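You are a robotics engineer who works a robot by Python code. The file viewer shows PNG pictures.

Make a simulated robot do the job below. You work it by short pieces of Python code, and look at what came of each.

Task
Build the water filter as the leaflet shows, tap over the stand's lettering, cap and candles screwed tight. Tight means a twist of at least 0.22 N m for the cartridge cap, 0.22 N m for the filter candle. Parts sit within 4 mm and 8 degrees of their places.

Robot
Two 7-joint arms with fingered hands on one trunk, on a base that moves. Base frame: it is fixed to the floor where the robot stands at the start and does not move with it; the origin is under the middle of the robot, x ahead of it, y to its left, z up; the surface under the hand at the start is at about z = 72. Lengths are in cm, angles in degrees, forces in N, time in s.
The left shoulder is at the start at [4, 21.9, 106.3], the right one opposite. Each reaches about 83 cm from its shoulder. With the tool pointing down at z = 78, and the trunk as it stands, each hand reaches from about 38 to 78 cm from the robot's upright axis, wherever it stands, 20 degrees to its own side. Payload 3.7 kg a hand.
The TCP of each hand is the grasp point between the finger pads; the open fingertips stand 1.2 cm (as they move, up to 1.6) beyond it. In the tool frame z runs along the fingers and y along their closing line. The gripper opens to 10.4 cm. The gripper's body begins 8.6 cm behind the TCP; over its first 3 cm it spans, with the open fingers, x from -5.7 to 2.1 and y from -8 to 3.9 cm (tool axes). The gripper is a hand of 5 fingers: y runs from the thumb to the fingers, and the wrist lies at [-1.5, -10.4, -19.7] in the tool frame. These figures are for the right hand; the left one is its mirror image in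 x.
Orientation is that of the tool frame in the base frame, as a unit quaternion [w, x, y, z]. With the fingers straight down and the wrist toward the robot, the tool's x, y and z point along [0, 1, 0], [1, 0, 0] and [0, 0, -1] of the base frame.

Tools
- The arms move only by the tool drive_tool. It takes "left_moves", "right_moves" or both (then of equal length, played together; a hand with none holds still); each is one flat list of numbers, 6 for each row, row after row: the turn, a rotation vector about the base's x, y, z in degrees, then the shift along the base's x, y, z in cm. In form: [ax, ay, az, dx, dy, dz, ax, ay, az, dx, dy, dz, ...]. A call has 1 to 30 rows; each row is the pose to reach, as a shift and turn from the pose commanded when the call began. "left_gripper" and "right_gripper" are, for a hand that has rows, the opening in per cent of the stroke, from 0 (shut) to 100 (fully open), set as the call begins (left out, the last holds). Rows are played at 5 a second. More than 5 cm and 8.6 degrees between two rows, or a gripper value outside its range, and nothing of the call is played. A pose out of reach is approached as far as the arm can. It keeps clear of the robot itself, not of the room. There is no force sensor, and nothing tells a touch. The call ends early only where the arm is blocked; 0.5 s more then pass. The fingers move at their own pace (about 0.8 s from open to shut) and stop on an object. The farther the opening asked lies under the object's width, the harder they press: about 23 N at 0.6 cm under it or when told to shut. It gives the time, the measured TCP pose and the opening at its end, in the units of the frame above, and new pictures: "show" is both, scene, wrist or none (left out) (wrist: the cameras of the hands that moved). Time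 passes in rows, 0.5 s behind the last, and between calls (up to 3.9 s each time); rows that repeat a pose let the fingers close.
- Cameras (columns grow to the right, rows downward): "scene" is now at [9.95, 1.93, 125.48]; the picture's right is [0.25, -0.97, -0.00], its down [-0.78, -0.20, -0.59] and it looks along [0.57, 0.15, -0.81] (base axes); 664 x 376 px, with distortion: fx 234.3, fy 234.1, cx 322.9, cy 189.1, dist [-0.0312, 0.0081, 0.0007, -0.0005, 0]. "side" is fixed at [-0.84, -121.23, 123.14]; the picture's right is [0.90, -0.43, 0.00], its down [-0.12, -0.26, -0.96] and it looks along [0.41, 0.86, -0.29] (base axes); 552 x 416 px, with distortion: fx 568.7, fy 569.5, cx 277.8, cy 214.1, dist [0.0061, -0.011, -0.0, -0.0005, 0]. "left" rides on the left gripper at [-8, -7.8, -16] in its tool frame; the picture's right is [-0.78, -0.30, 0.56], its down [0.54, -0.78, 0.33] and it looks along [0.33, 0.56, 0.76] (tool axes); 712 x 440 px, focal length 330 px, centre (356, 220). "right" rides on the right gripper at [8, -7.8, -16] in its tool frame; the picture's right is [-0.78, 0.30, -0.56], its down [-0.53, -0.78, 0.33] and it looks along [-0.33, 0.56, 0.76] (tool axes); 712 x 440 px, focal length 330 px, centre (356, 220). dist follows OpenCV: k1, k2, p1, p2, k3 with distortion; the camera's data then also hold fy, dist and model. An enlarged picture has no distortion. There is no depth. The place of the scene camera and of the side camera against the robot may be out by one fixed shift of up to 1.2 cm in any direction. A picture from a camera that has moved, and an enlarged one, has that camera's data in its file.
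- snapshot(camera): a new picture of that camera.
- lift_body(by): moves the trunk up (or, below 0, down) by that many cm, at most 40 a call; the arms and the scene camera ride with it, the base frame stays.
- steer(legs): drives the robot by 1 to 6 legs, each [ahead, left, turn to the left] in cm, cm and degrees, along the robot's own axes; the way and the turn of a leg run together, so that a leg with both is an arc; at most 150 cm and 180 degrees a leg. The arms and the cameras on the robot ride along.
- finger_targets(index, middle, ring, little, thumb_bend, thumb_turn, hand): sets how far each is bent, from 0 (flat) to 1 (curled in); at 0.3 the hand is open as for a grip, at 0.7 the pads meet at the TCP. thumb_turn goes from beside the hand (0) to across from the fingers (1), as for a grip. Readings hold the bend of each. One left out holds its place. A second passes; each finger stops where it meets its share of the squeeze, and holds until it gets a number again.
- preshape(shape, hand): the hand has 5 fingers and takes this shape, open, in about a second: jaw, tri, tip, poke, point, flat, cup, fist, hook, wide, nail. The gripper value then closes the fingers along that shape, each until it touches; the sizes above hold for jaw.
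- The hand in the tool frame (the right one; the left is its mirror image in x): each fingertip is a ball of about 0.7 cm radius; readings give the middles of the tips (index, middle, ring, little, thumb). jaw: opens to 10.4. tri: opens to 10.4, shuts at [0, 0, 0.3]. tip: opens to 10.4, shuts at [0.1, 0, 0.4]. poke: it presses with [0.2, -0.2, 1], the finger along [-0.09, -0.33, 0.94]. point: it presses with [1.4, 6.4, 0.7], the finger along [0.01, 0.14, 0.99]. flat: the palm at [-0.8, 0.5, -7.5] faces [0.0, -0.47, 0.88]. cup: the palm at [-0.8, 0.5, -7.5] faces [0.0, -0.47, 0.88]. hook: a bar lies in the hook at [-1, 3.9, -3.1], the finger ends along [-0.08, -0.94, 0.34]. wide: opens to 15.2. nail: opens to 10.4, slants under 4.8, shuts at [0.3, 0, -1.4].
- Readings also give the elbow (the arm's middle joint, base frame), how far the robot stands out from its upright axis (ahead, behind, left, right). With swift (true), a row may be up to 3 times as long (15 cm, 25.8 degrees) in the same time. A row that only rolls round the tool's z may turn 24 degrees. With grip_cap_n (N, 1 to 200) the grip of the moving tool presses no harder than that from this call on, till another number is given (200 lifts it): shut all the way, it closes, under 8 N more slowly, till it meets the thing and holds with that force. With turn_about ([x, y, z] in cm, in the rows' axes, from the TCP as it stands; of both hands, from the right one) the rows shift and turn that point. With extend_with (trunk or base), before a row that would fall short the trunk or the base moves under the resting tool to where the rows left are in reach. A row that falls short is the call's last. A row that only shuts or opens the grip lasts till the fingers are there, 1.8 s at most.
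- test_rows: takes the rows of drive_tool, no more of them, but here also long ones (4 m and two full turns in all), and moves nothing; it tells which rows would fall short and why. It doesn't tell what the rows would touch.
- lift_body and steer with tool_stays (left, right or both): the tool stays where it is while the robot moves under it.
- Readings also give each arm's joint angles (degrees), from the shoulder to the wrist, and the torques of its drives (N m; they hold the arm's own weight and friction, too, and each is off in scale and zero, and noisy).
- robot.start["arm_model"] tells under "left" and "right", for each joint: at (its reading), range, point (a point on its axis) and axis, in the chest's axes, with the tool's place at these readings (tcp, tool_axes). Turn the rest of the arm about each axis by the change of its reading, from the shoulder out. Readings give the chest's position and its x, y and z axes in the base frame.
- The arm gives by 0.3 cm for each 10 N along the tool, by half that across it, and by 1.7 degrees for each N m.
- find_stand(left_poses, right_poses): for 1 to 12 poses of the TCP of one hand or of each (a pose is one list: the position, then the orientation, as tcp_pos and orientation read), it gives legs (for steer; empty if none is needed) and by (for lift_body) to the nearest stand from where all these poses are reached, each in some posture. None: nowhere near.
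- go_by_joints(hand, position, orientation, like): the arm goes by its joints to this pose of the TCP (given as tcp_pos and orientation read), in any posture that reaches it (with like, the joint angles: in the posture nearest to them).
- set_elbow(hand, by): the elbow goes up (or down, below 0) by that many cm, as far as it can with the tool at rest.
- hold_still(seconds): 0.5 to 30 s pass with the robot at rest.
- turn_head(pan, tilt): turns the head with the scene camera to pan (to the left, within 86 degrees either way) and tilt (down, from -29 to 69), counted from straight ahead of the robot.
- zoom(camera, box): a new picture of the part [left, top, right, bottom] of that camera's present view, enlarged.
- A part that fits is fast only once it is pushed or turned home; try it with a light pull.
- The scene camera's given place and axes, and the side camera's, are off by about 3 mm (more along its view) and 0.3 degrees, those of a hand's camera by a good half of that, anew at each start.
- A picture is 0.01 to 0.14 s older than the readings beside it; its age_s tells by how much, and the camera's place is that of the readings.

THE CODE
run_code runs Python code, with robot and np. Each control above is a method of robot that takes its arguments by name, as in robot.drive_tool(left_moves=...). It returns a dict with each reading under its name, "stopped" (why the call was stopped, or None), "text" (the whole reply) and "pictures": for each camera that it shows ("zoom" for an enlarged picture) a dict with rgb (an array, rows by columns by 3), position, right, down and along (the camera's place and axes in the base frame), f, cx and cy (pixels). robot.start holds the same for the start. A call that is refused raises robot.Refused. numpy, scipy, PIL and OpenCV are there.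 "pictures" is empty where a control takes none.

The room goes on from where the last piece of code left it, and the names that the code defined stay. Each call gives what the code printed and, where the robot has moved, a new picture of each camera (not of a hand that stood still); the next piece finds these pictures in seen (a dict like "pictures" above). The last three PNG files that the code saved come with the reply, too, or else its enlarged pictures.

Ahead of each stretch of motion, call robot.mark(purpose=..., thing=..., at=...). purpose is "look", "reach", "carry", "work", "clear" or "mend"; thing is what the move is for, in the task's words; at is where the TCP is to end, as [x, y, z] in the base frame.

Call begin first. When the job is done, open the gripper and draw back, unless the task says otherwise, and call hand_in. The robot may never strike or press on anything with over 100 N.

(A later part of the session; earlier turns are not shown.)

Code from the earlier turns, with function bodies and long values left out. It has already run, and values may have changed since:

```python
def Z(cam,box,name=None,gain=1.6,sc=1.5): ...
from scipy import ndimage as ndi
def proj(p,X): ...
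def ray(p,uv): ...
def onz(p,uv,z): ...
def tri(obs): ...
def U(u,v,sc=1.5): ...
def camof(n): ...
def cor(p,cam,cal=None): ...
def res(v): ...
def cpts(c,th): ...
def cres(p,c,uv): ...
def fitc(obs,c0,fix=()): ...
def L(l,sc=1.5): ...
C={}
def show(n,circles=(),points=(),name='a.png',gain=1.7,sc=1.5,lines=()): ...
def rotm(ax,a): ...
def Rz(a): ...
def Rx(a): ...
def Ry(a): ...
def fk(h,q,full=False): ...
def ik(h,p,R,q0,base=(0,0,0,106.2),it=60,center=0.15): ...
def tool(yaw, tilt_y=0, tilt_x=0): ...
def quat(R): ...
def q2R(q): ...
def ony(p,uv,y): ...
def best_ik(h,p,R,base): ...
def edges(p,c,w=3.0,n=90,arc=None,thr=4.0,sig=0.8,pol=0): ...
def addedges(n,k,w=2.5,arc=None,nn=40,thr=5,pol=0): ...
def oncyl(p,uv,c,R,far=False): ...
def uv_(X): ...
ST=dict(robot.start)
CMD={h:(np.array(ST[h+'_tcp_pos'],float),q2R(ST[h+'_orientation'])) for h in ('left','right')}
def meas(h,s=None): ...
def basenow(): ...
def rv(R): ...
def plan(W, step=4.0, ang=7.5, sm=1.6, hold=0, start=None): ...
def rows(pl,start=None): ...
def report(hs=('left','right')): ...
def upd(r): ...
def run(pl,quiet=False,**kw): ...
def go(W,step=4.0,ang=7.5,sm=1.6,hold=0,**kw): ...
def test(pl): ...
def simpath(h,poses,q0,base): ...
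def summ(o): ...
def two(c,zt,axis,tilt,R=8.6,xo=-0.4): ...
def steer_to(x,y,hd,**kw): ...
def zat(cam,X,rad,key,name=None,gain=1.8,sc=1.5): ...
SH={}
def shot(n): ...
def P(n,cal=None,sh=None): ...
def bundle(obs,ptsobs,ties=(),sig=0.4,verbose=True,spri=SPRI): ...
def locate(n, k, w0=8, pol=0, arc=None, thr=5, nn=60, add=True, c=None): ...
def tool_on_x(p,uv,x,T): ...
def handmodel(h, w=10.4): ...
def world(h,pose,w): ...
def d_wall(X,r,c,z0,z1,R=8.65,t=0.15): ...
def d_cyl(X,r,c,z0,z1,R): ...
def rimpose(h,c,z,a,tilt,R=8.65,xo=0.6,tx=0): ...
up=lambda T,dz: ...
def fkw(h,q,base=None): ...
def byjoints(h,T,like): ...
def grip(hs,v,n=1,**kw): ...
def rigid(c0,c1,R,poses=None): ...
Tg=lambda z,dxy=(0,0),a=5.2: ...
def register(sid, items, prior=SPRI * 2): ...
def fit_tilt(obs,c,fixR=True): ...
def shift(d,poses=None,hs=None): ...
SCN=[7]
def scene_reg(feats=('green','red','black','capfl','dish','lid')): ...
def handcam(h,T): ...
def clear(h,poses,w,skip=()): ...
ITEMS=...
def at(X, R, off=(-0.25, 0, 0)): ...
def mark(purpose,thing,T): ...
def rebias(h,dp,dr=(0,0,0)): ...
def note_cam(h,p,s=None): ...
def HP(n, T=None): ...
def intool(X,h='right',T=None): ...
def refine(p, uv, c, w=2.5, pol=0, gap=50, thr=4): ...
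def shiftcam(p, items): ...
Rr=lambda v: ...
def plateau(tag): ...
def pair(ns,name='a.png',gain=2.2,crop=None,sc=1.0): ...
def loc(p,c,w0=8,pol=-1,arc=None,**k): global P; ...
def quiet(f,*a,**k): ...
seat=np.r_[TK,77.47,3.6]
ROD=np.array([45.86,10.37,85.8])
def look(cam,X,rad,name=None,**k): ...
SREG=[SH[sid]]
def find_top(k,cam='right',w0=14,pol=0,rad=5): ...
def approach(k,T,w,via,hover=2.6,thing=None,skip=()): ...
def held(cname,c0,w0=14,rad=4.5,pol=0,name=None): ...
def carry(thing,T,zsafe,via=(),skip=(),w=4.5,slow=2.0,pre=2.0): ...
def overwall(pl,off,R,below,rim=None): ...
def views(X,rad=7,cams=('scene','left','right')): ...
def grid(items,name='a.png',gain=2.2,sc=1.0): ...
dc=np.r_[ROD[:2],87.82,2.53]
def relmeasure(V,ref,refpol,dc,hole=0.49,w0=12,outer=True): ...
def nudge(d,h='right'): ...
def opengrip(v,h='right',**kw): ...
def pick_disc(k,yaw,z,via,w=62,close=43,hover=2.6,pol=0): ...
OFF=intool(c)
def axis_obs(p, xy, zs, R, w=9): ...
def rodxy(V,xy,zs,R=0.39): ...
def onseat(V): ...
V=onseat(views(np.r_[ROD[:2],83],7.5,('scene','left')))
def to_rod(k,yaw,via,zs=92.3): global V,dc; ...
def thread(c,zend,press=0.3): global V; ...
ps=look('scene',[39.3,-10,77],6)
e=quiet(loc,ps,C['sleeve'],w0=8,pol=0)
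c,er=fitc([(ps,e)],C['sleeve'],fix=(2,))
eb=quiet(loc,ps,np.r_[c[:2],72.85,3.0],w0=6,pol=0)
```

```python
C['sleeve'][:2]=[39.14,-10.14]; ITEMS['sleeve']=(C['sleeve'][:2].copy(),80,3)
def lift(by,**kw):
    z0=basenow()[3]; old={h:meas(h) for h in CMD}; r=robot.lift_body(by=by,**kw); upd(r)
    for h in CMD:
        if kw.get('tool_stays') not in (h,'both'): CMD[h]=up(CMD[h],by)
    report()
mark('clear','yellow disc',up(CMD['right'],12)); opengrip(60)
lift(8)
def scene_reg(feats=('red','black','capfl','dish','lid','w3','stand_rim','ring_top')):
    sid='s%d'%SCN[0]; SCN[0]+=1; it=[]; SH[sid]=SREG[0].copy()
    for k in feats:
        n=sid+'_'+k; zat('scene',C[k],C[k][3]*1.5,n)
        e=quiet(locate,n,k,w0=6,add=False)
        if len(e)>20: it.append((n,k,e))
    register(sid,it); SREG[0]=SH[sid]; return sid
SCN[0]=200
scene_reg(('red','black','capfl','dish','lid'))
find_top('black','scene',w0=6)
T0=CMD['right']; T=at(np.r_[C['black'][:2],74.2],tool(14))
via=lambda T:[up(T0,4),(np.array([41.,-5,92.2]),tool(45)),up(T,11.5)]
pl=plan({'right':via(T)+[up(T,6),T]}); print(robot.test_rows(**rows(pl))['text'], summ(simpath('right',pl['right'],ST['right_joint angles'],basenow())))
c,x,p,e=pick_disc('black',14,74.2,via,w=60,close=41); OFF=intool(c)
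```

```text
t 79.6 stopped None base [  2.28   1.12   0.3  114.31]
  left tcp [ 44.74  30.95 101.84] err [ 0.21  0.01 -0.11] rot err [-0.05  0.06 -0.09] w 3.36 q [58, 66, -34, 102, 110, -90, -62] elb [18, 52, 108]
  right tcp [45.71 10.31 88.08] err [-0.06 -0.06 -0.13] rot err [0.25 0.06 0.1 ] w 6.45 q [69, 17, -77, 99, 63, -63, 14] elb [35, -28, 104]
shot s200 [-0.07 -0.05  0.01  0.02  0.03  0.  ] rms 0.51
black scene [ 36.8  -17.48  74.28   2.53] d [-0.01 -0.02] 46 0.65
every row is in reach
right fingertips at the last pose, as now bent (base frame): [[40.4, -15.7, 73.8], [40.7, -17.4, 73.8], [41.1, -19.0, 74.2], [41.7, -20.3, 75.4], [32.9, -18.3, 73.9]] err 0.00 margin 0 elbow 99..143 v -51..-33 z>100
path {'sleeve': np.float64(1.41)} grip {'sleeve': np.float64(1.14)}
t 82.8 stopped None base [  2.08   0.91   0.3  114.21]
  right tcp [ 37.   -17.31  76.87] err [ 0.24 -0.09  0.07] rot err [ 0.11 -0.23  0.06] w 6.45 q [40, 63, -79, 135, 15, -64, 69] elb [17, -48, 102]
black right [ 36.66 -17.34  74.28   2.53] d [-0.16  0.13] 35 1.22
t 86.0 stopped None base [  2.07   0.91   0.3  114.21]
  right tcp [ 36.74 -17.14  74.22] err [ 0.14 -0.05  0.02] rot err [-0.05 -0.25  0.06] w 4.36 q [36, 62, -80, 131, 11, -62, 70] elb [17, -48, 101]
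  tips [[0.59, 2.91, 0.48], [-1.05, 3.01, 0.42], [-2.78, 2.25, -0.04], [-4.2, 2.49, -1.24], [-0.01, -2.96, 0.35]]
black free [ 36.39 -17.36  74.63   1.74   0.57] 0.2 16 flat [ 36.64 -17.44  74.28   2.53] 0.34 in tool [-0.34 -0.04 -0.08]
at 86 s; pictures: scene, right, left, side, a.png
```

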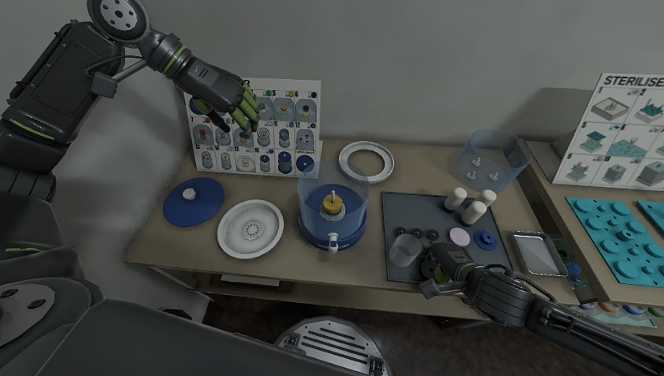

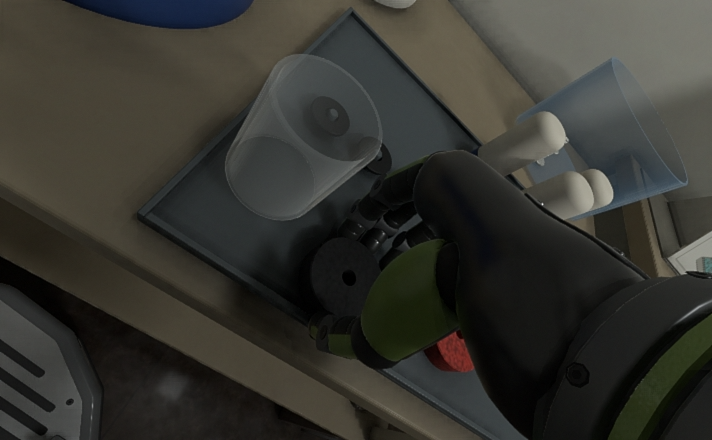

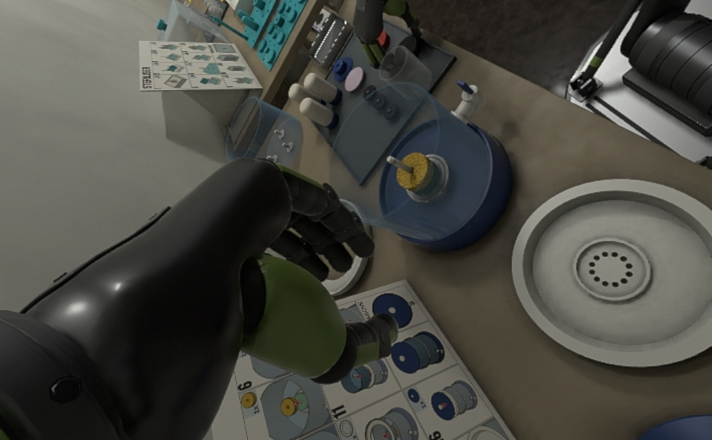

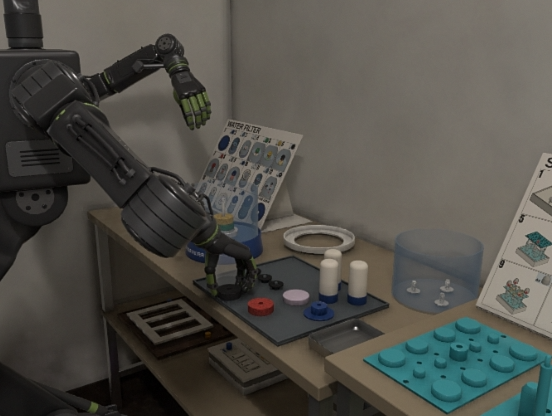

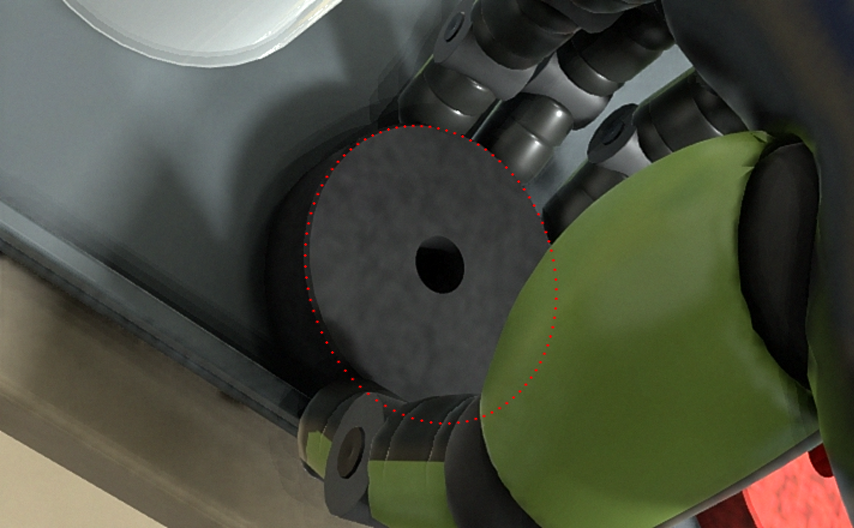

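```python
V=onseat(views(np.r_[ROD[:2],83],7.5,('scene','left')))
ROD[:2]=rodxy(V,ROD,np.linspace(82.8,84.4,9)); print('rod',ROD)
T0=CMD['right']
c,x=to_rod('black',62,[(T0[0]+np.array([.6,-.3,10.5]),tool(18)),(np.array([41.,-8,92.3]),tool(42))])
```

```text
rod scene 0.07 0.01
  rod left -0.07 0.02
rod [45.95 10.27 85.8 ]
path {'sleeve': np.float64(1.84)} 16
disc to wall 2.51
t 90.2 stopped None base [  2.35   1.04   0.3  114.41]
  right tcp [45.58 10.77 87.75] err [-0.14  0.19  0.01] rot err [ 0.42 -0.22 -0.02] w 4.16 q [69, 16, -78, 100, 58, -64, 21] elb [35, -28, 104]
scene ref 45 [-0.6 -0.4] hole 11 [-0.68  0.17] 0.23
left ref 44 [ 0.1 -1.8] hole 30 [-0.2   0.31] 0.2
right ref 39 [5.2 4.9] hole 29 [-0.16  0.18] 0.22
hole [45.81 10.48 87.72  0.49] 3.04 offset [-0.14  0.21 -0.1 ]
with rim [45.81 10.47 87.7   0.31 -0.67] 2.3 [16, 19, 21]
at 90 s; pictures: scene, right, side, a.png
```

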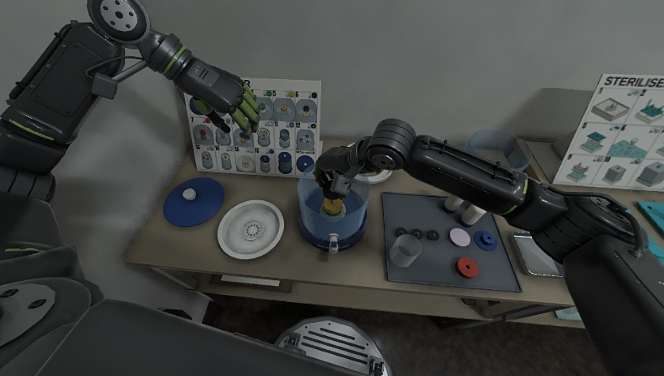

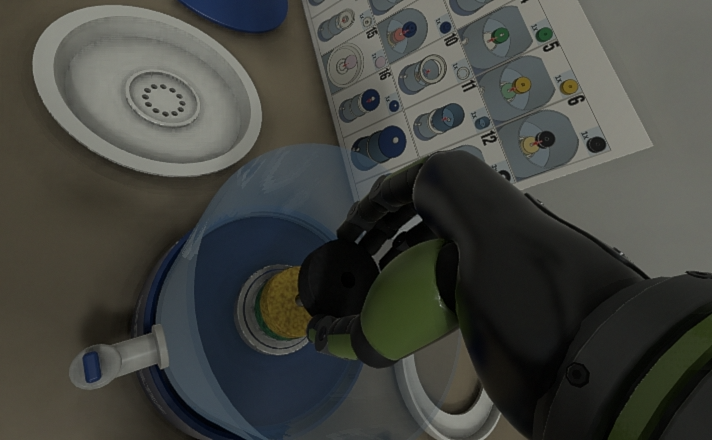

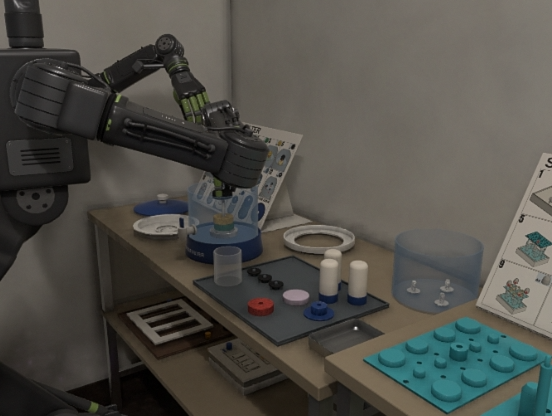

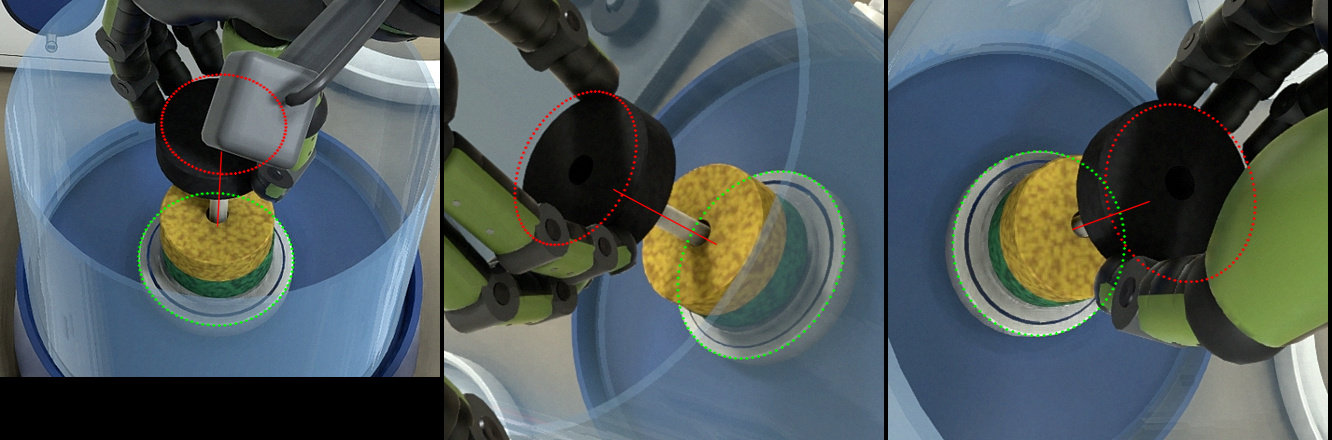

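```python
pd=look('side',np.r_[ROD[:2],85],5)
a=axis_obs(pd,ROD,np.linspace(82.5,84.3,7),.39); b=axis_obs(pd,ROD,np.linspace(86.7,87.4,5),2.53); print(a,b,'side says',b[0]-a[0],'hand cams say',(c[:2]-ROD[:2])@a[1][:2])
show(pd,[np.r_[c[:3],2.53]],lines=[(np.r_[ROD[:2],81],ROD)],gain=2.5,name='a.png')
def holepos(c0):
    p=look('right',c0,3); hc=np.r_[c0[:3],.49]; e=quiet(loc,p,hc,w0=14,pol=1,thr=1.5,nn=30); return fitc([(p,e)],hc,fix=(2,3))[0]
def thread(c,zend,press=0.3):
    global V
    before=intool(holepos(c)); d=(ROD[:2]-c[:2])*0.9; gap=c[2]-1.42-85.8
    TQ0=np.array(ST['right_joint torques'])
    A=nudge([d[0],d[1],-gap+.35]); run({'right':[A,up(A,-.4),up(A,-.9),up(A,-1.4)]},quiet=True)
    z=c[2]-gap+.35-1.4
    after=intool(holepos(np.r_[CMD['right'][0]+CMD['right'][1]@before])); ez=meas('right')[0][2]-CMD['right'][0][2]
    print('moved in hand',after-before,'z err',round(ez,2),np.array(ST['right_joint torques'])-TQ0)
    if np.linalg.norm(after-before)>0.25 or ez>0.35: raise RuntimeError('did not thread')
    dz=zend-z; A=nudge([0,0,dz]); go({'right':[up(A,1.0)+(1.8,),A+(.7,),up(A,-press)+(.4,)]},sm=1)
    print(np.array(ST['right_joint torques'])-TQ0)
    V=views(np.r_[ROD[:2],82],7,('side','left','right')); grid([(V[k],[np.r_[ROD[:2],zend,2.53],seat],[]) for k in V],name='b.png')
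if abs(b[0]-a[0]-(c[:2]-ROD[:2])@a[1][:2])<0.12: thread(c,79.32+2*1.42,press=.25)
```

```text
(np.float64(-0.08388115381701923), array([ 0.94, -0.34,  0.  ]), np.float64(0.17027154404746153)) (np.float64(-0.2818610354815223), array([ 0.94, -0.34,  0.  ]), np.float64(0.00824365956232602)) side says -0.1979798816645031 hand cams say -0.19831630823712346
moved in hand [-0.07  0.05  0.  ] z err 0.17 [-1.7   0.43 -1.13 -0.43 -0.05 -0.03 -0.02]
t 92.6 stopped None base [  2.33   1.03   0.3  114.41]
  right tcp [45.86 10.46 82.02] err [0.01 0.06 0.09] rot err [ 0.31 -0.19 -0.02] w 4.13 q [63, 16, -81, 97, 53, -58, 19] elb [34, -28, 101]
[-1.03 -0.75 -1.    0.57 -0.04  0.02  0.05]
at 93 s; pictures: scene, right, side, a.png, b.png
```

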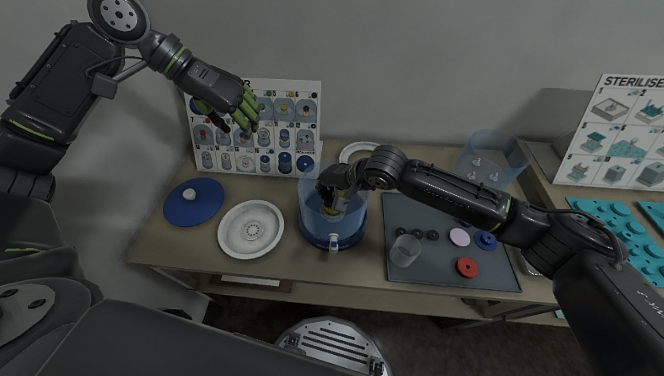

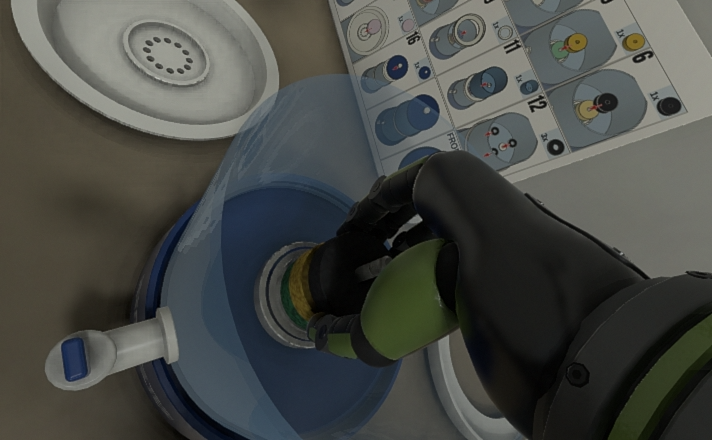

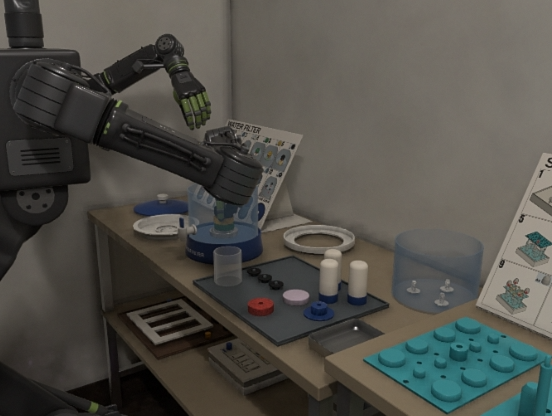

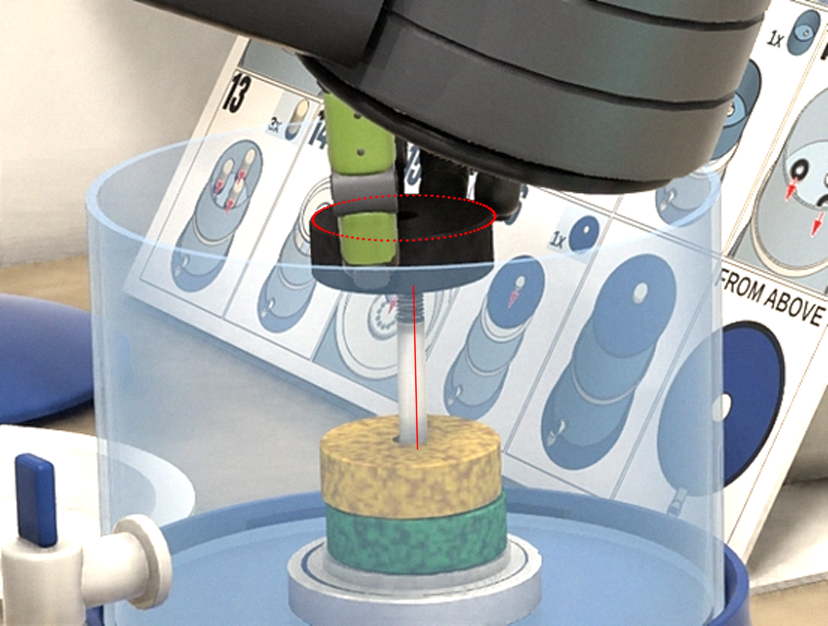

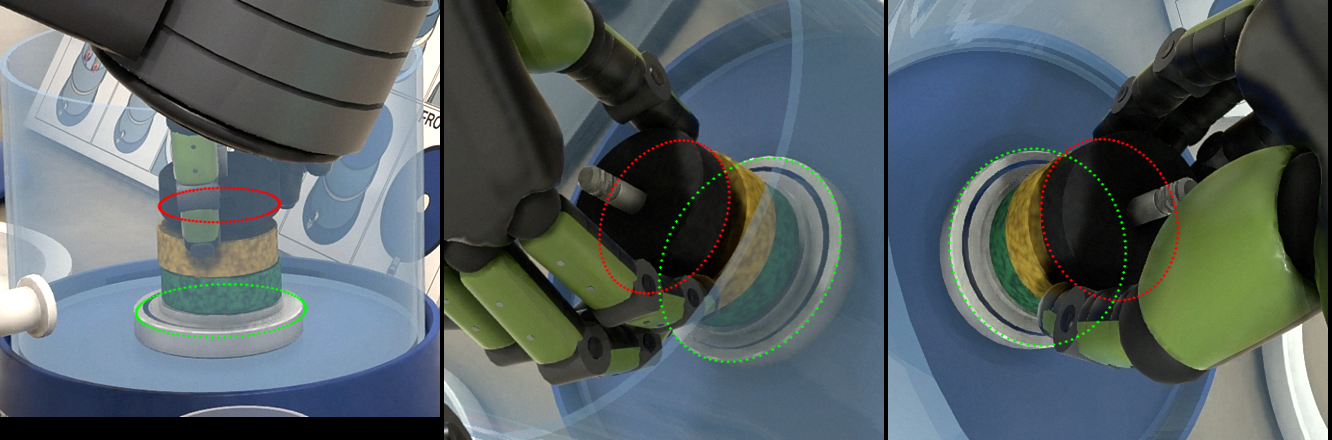

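```python
mark('clear','black disc',up(CMD['right'],9)); opengrip(60)
T0=CMD['right']; go({'right':[up(T0,1.5)+(1.2,),up(T0,6.5)]},step=3,sm=1,quiet=True)
pd=look('side',np.r_[ROD[:2],81.5],5.5); 
show(pd,[np.r_[ROD[:2],z,2.53] for z in (77.9,79.32,80.74,82.16)],gain=2.5,sc=1.8)
for nm,v in (('a',0),): print(pd['f'])
```

```text
3412.7
at 95 s; pictures: scene, right, side, a.png
```

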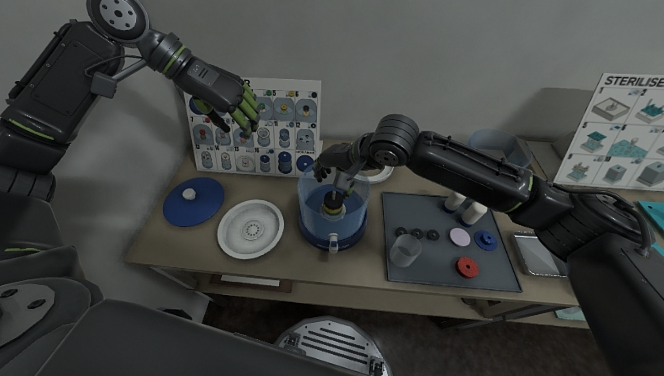

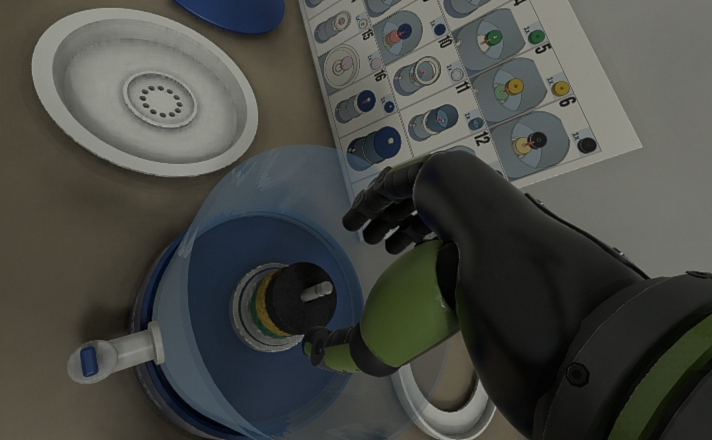

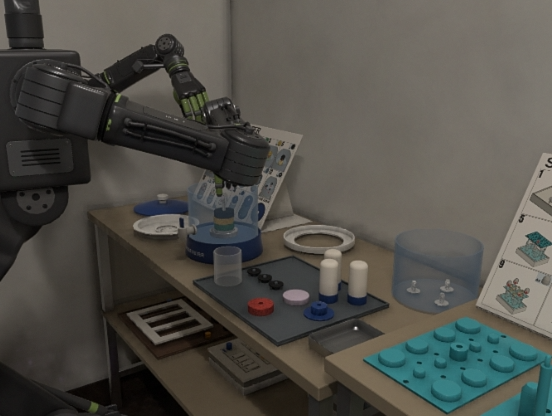

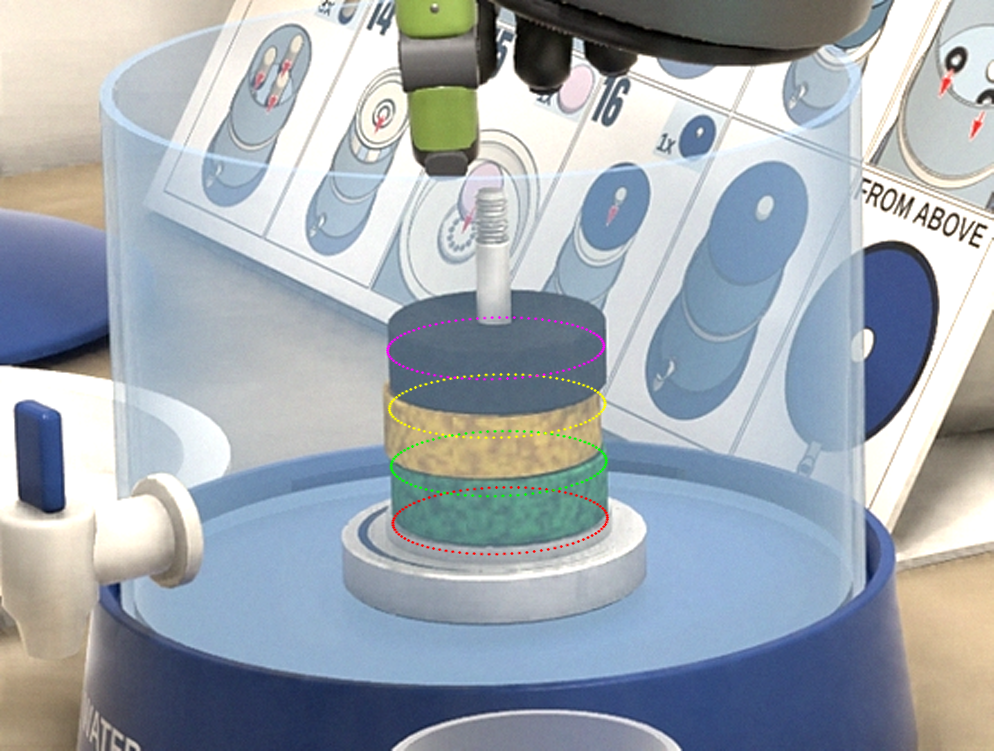

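```python
ITEMS.pop('black',None)
find_top('red','scene',w0=6)
T0=CMD['right']
c,x,p,e=pick_disc('red',62,74.15,lambda T:[up(T0,3.8),(np.array([43.,-8,92.2]),tool(62)),up(T,10.5)],w=61,close=36); OFF=intool(c)
V=onseat(views(np.r_[ROD[:2],83],7.5,('scene','left')))
ROD[:2]=rodxy(V,ROD,np.linspace(83.3,84.4,9)); print('rod',ROD)
c,x=to_rod('red',70,[(np.array([41.3,-19.,88.5]),tool(64)),(np.array([43.5,-6,92.3]),tool(67))])
```

```text
red scene [ 39.96 -26.69  74.29   2.53] d [ 0.02 -0.01] 50 0.54
path {} grip {'pad': np.float64(0.83)}
t 98.9 stopped None base [  2.1    0.81   0.3  114.31]
  right tcp [ 39.84 -26.57  76.55] err [ 0.12 -0.01 -0.2 ] rot err [ 0.42 -0.22 -0.13] w 6.12 q [43, 76, -72, 110, 95, -36, -42] elb [13, -51, 108]
red right [ 40.   -26.62  74.29   2.53] d [0.06 0.06] 40 1.24
t 101.1 stopped None base [  2.18   0.83   0.3  114.33]
  right tcp [ 39.81 -26.41  73.96] err [ 0.03  0.09 -0.19] rot err [ 0.42 -0.22 -0.13] w 4.15 q [44, 74, -76, 107, 95, -33, -44] elb [14, -51, 107]
  tips [[0.75, 2.84, 0.41], [-1.17, 3.09, 0.44], [-2.8, 2.46, 0.01], [-4.32, 2.73, -1.15], [0.19, -2.65, 0.26]]
red free [ 39.99 -26.57  74.78  -1.3    1.14] 0.19 17 flat [ 40.28 -26.4   74.29   2.53] 0.23 in tool [-0.4   0.33 -0.14]
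  rod scene 0.05 0.01
  rod left -0.03 0.01
rod [46.   10.23 85.8 ]
path {} 17
disc to wall 2.57
t 105.8 stopped None base [  2.2    1.13   0.3  114.29]
  right tcp [45.55 10.21 87.62] err [-0.01  0.03 -0.06] rot err [ 0.07 -0.25 -0.15] w 4.16 q [69, 17, -78, 98, 65, -62, 9] elb [35, -28, 104]
scene ref 44 [-0.5 -0.2] hole 30 [0.02 0.03] 0.15
left ref 41 [ 0.2 -1.6] hole 30 [ 0.02 -0.03] 0.16
right ref 42 [1.1 1.2] hole 30 [0.11 0.07] 0.25
hole [46.01 10.26 87.89  0.49] 0.79 offset [0.01 0.03 0.07]
with rim [46.   10.25 87.87 -0.11 -0.09] 0.84 [19, 24, 28]
at 106 s; pictures: scene, right, side, a.png
```

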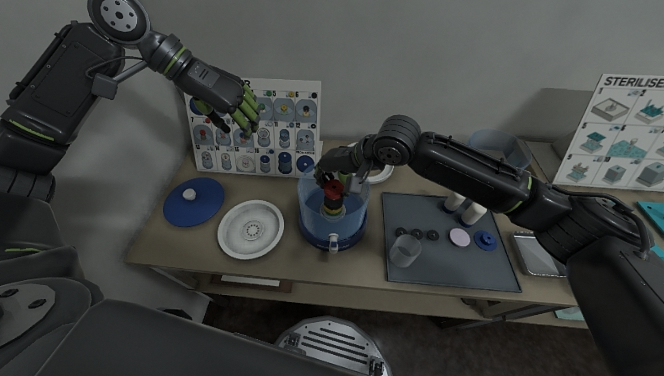

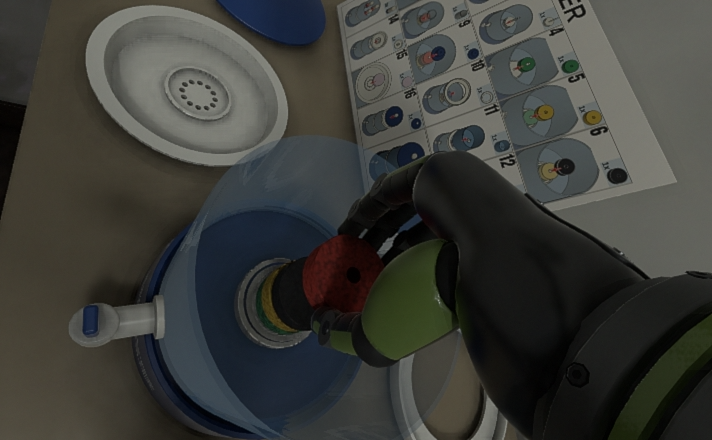

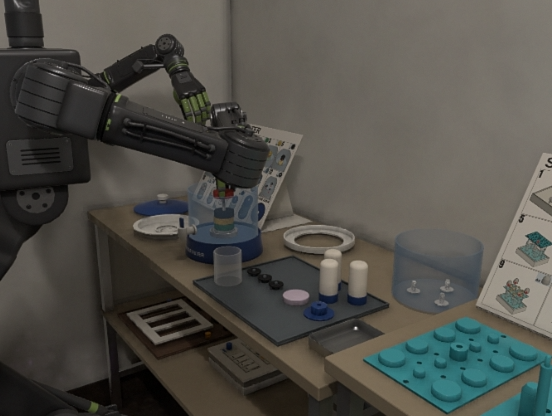

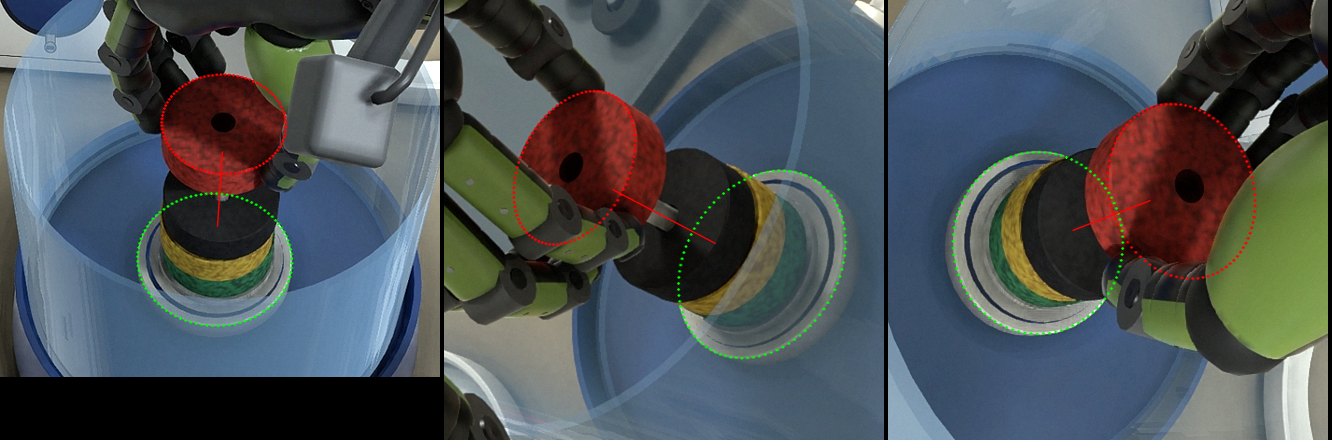

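```python
def Jt(h,q=None):
    b=basenow(); q=ST[h+'_joint angles'] if q is None else q; p,R,pt,ax=fk(h,q,True); Rb=Rz(b[2])
    return np.hstack([np.cross(ax,p-pt)/100@Rb.T,ax@Rb.T])
def force(dtq,h='right'):
    J=Jt(h); w=np.array([1/.5,1/.5,1/.35,1/.35,1/.12,1/.12,1/.04]); A=J*w[:,None]
    return np.linalg.solve(A.T@A+np.diag([1/400.]*3+[1/.25]*3),A.T@(np.array(dtq)*w))
b0=intool(holepos(c)); 
A=nudge([0,-.02,-.3]); run({'right':[A,up(A,-.4),up(A,-.9),up(A,-1.6),up(A,-2.4),up(A,-3.0)]},quiet=True); TQ1=np.array(ST['right_joint torques']); report(['right'])
A=CMD['right']; run({'right':[up(A,-.35),up(A,-.7),up(A,-1.0)]})
print(np.array(ST['right_joint torques'])-TQ1,force(np.array(ST['right_joint torques'])-TQ1),ST['right_fingertips'])
V=views(np.r_[ROD[:2],83],6,('side','left','right')); grid([(V[k],[np.r_[ROD[:2],84.3,2.53],seat],[]) for k in V],name='b.png',sc=1.2)
```

```text
t 107.5 stopped None base [  2.19   1.14   0.3  114.29]
  right tcp [45.51 10.2  84.29] err [-0.05  0.04 -0.09] rot err [ 0.09 -0.13 -0.15] w 4.16 q [66, 17, -79, 97, 63, -59, 8] elb [34, -28, 102]
t 108.5 stopped None base [  2.1    1.04   0.3  114.37]
  right tcp [45.56 10.32 84.04] err [0.   0.16 0.66] rot err [ 0.41 -0.31 -0.04] w 3.93 q [65, 17, -79, 96, 62, -58, 7] elb [34, -28, 102]
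[-3.13  1.11 -3.51 -2.26 -0.09 -1.15 -0.05] [ 2.01  1.02 -9.24 -0.35  0.34  0.07] [[0.71, 2.69, 0.35], [-1.21, 2.95, 0.49], [-2.76, 2.34, 0.04], [-4.31, 2.41, -1.23], [-0.03, -2.61, 0.3]]
at 108 s; pictures: scene, right, side, b.png
```

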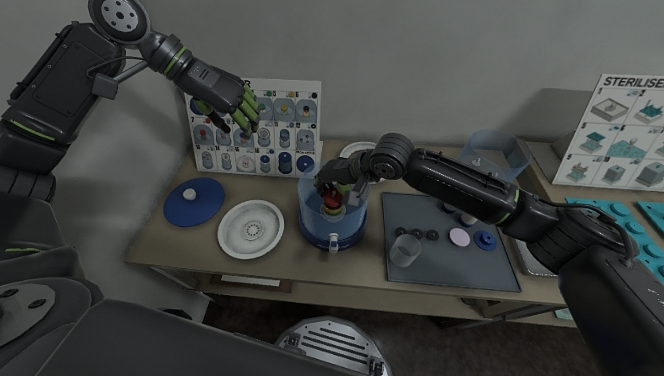

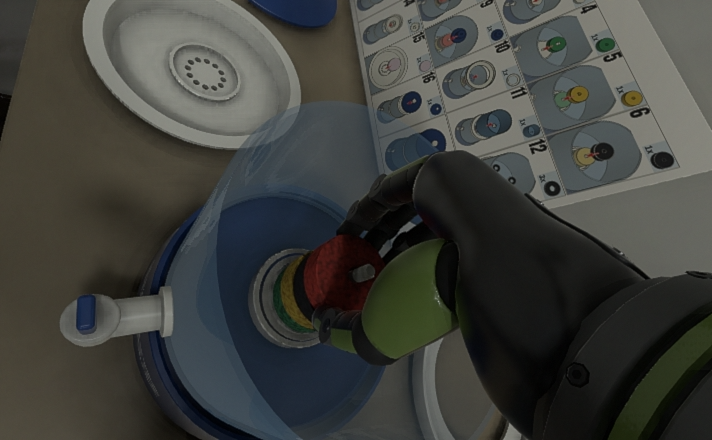

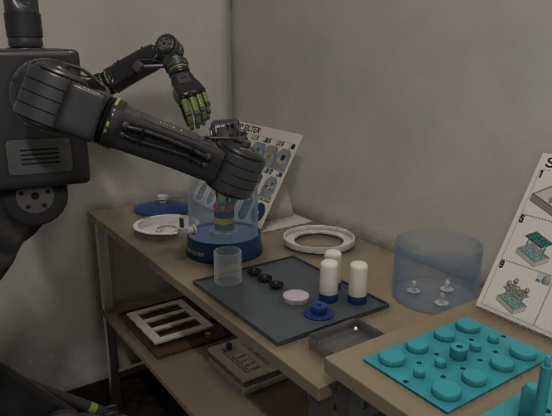

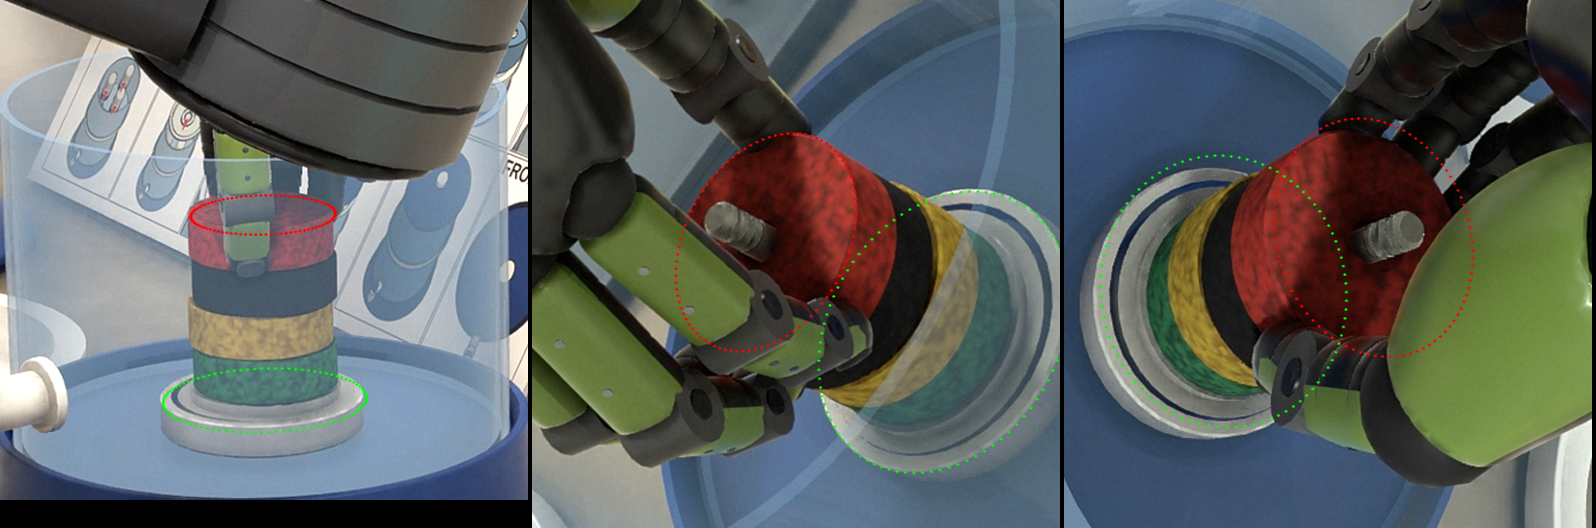

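```python
mark('clear','red disc',up(CMD['right'],8))
run({'right':[up(CMD['right'],.7)]},right_gripper=60,quiet=True); opengrip(60) if ST['right_gripper_width']<5.8 else None
ITEMS.pop('red',None)
T0=CMD['right']; Gs=at(np.r_[C['sleeve'][:2],78.7],tool(66))
go({'right':[up(T0,1.5)+(1.5,),up(T0,4)]},step=3,sm=1,quiet=True)
approach('sleeve',Gs,74,[up(T0,8),(np.array([41.,-4,92.2]),tool(67))],hover=3.0,thing='cartridge sleeve',skip=('stem',))
p=look('right',np.r_[C['sleeve'][:2],77],5.5); pd=look('side',np.r_[C['sleeve'][:2],77],5)
e=quiet(loc,p,C['sleeve'],w0=14,pol=0,thr=2.5); c,er=fitc([(p,e)],C['sleeve'],fix=(2,3)); print(c,er,len(e))
cb=np.r_[c[:2],72.75,3.0]
show(p,[c,cb],gain=2.2,name='a.png'); show(pd,[c,cb],gain=2.2,name='b.png')
```

```text
path {} grip {}
t 113.7 stopped None base [  2.22   0.85   0.3  114.47]
  right tcp [38.89 -9.99 81.98] err [-0.02  0.05  0.28] rot err [ 0.25  0.06 -0.01] w 7.77 q [54, 56, -75, 124, 66, -51, 0] elb [22, -46, 104]
[ 39.08 -10.41  79.95   3.  ] 1.29 32
at 114 s; pictures: scene, right, side, a.png, b.png
```

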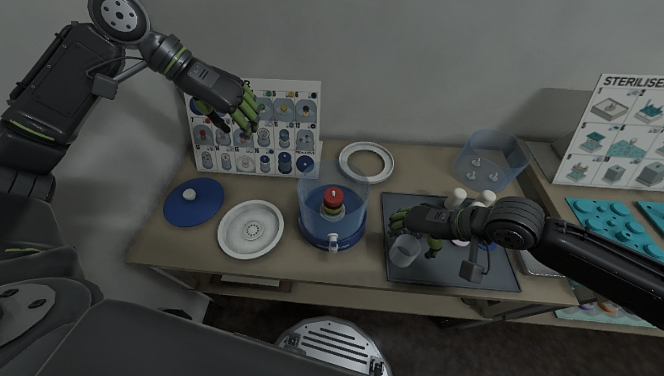

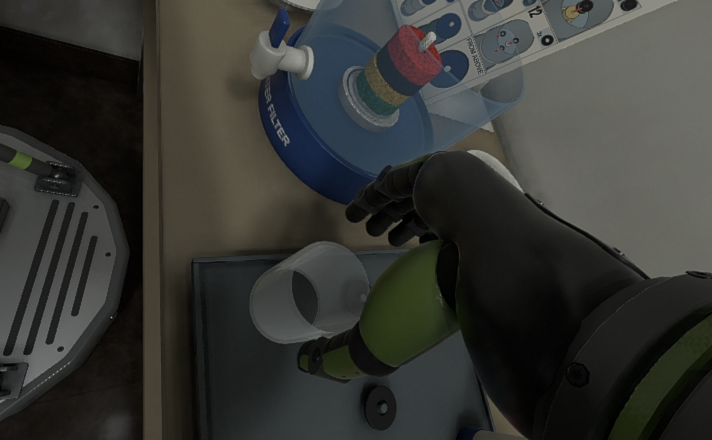

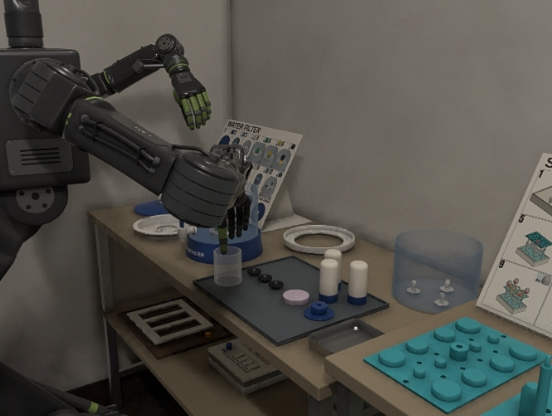

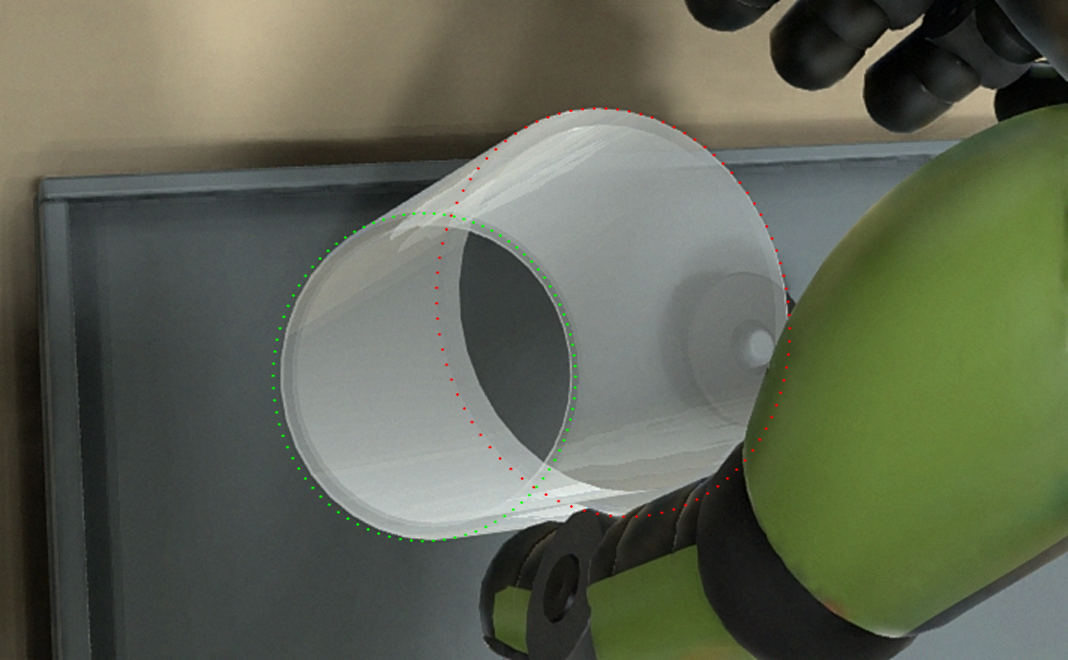

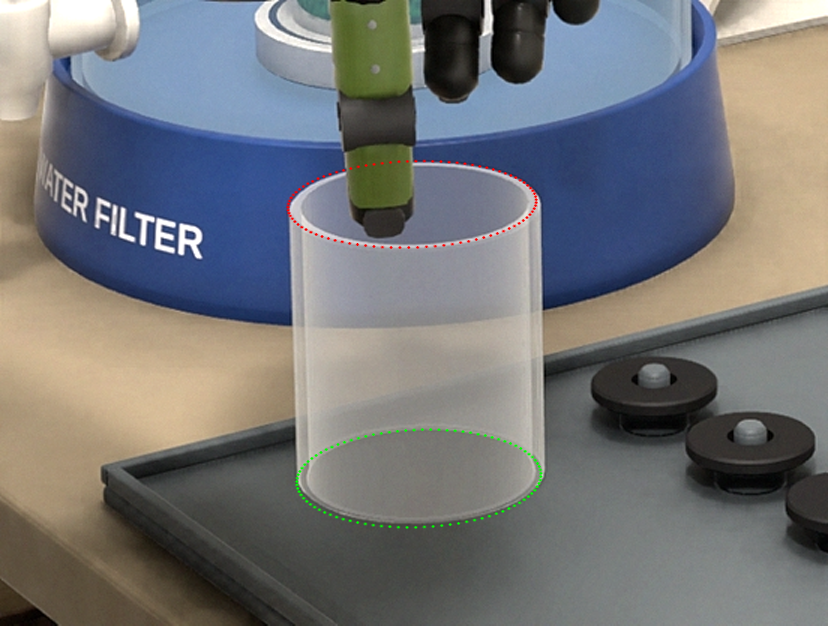

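```python
Gs=at([39.16,-10.22,78.5],tool(66)); go({'right':[up(Gs,2),Gs]},step=1.4,sm=1,quiet=True)
grip(['right'],48)
OFF=intool([39.16,-10.18,79.95]); OFF[2]-=(meas('right')[0][2]-CMD['right'][0][2])*-0.5; print(OFF)
T1=at(np.r_[ROD[:2],84.3+.7+7.15],tool(70),OFF)
T0=CMD['right']
pl=carry('cartridge sleeve',T1,96.3,via=[(T0[0]+np.array([.5,1.5,15.5]),tool(67)),(np.array([42.,-1,96.3]),tool(68))],skip=('sleeve','stem'),w=5.3)
m=overwall(pl,OFF,3.05,7.15); print('to wall',m)
if m>0.9:
    run(pl); ITEMS.pop('sleeve')
    V=views(np.r_[ROD[:2],86],8,('scene','left','right','side'))
    st=np.r_[ROD[:2],92.15,3.03]; sb=np.r_[ROD[:2],85.0,3.03]; rd=np.r_[ROD[:2],84.3,2.53]
    grid([(V[k],[st,sb,rd,seat],[]) for k in ('scene','left')],name='a.png',sc=1.6); grid([(V[k],[st,sb,rd,seat],[]) for k in ('right','side')],name='b.png',sc=1.6)
```

```text
t 116.1 stopped None base [  2.26   0.88   0.3  114.28]
  right tcp [ 38.95 -10.09  78.57] err [0.02 0.03 0.07] rot err [ 0.25  0.06 -0.01] w 4.95 q [52, 55, -78, 121, 63, -46, -2] elb [22, -46, 103]
  tips [[0.48, 3.36, 0.39], [-1.16, 3.52, 0.37], [-2.87, 2.9, -0.01], [-4.27, 2.98, -1.28], [0.06, -3.39, 0.26]]
[-0.23  0.04 -1.42]
path {} 14
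to wall 1.89
t 119.4 stopped None base [  2.22   1.02   0.3  114.38]
  right tcp [45.81 10.32 90.71] err [ 0.04  0.05 -0.03] rot err [0.02 0.11 0.19] w 5.21 q [73, 17, -77, 98, 69, -63, 10] elb [36, -28, 106]
at 119 s; pictures: scene, right, side, a.png, b.png
```

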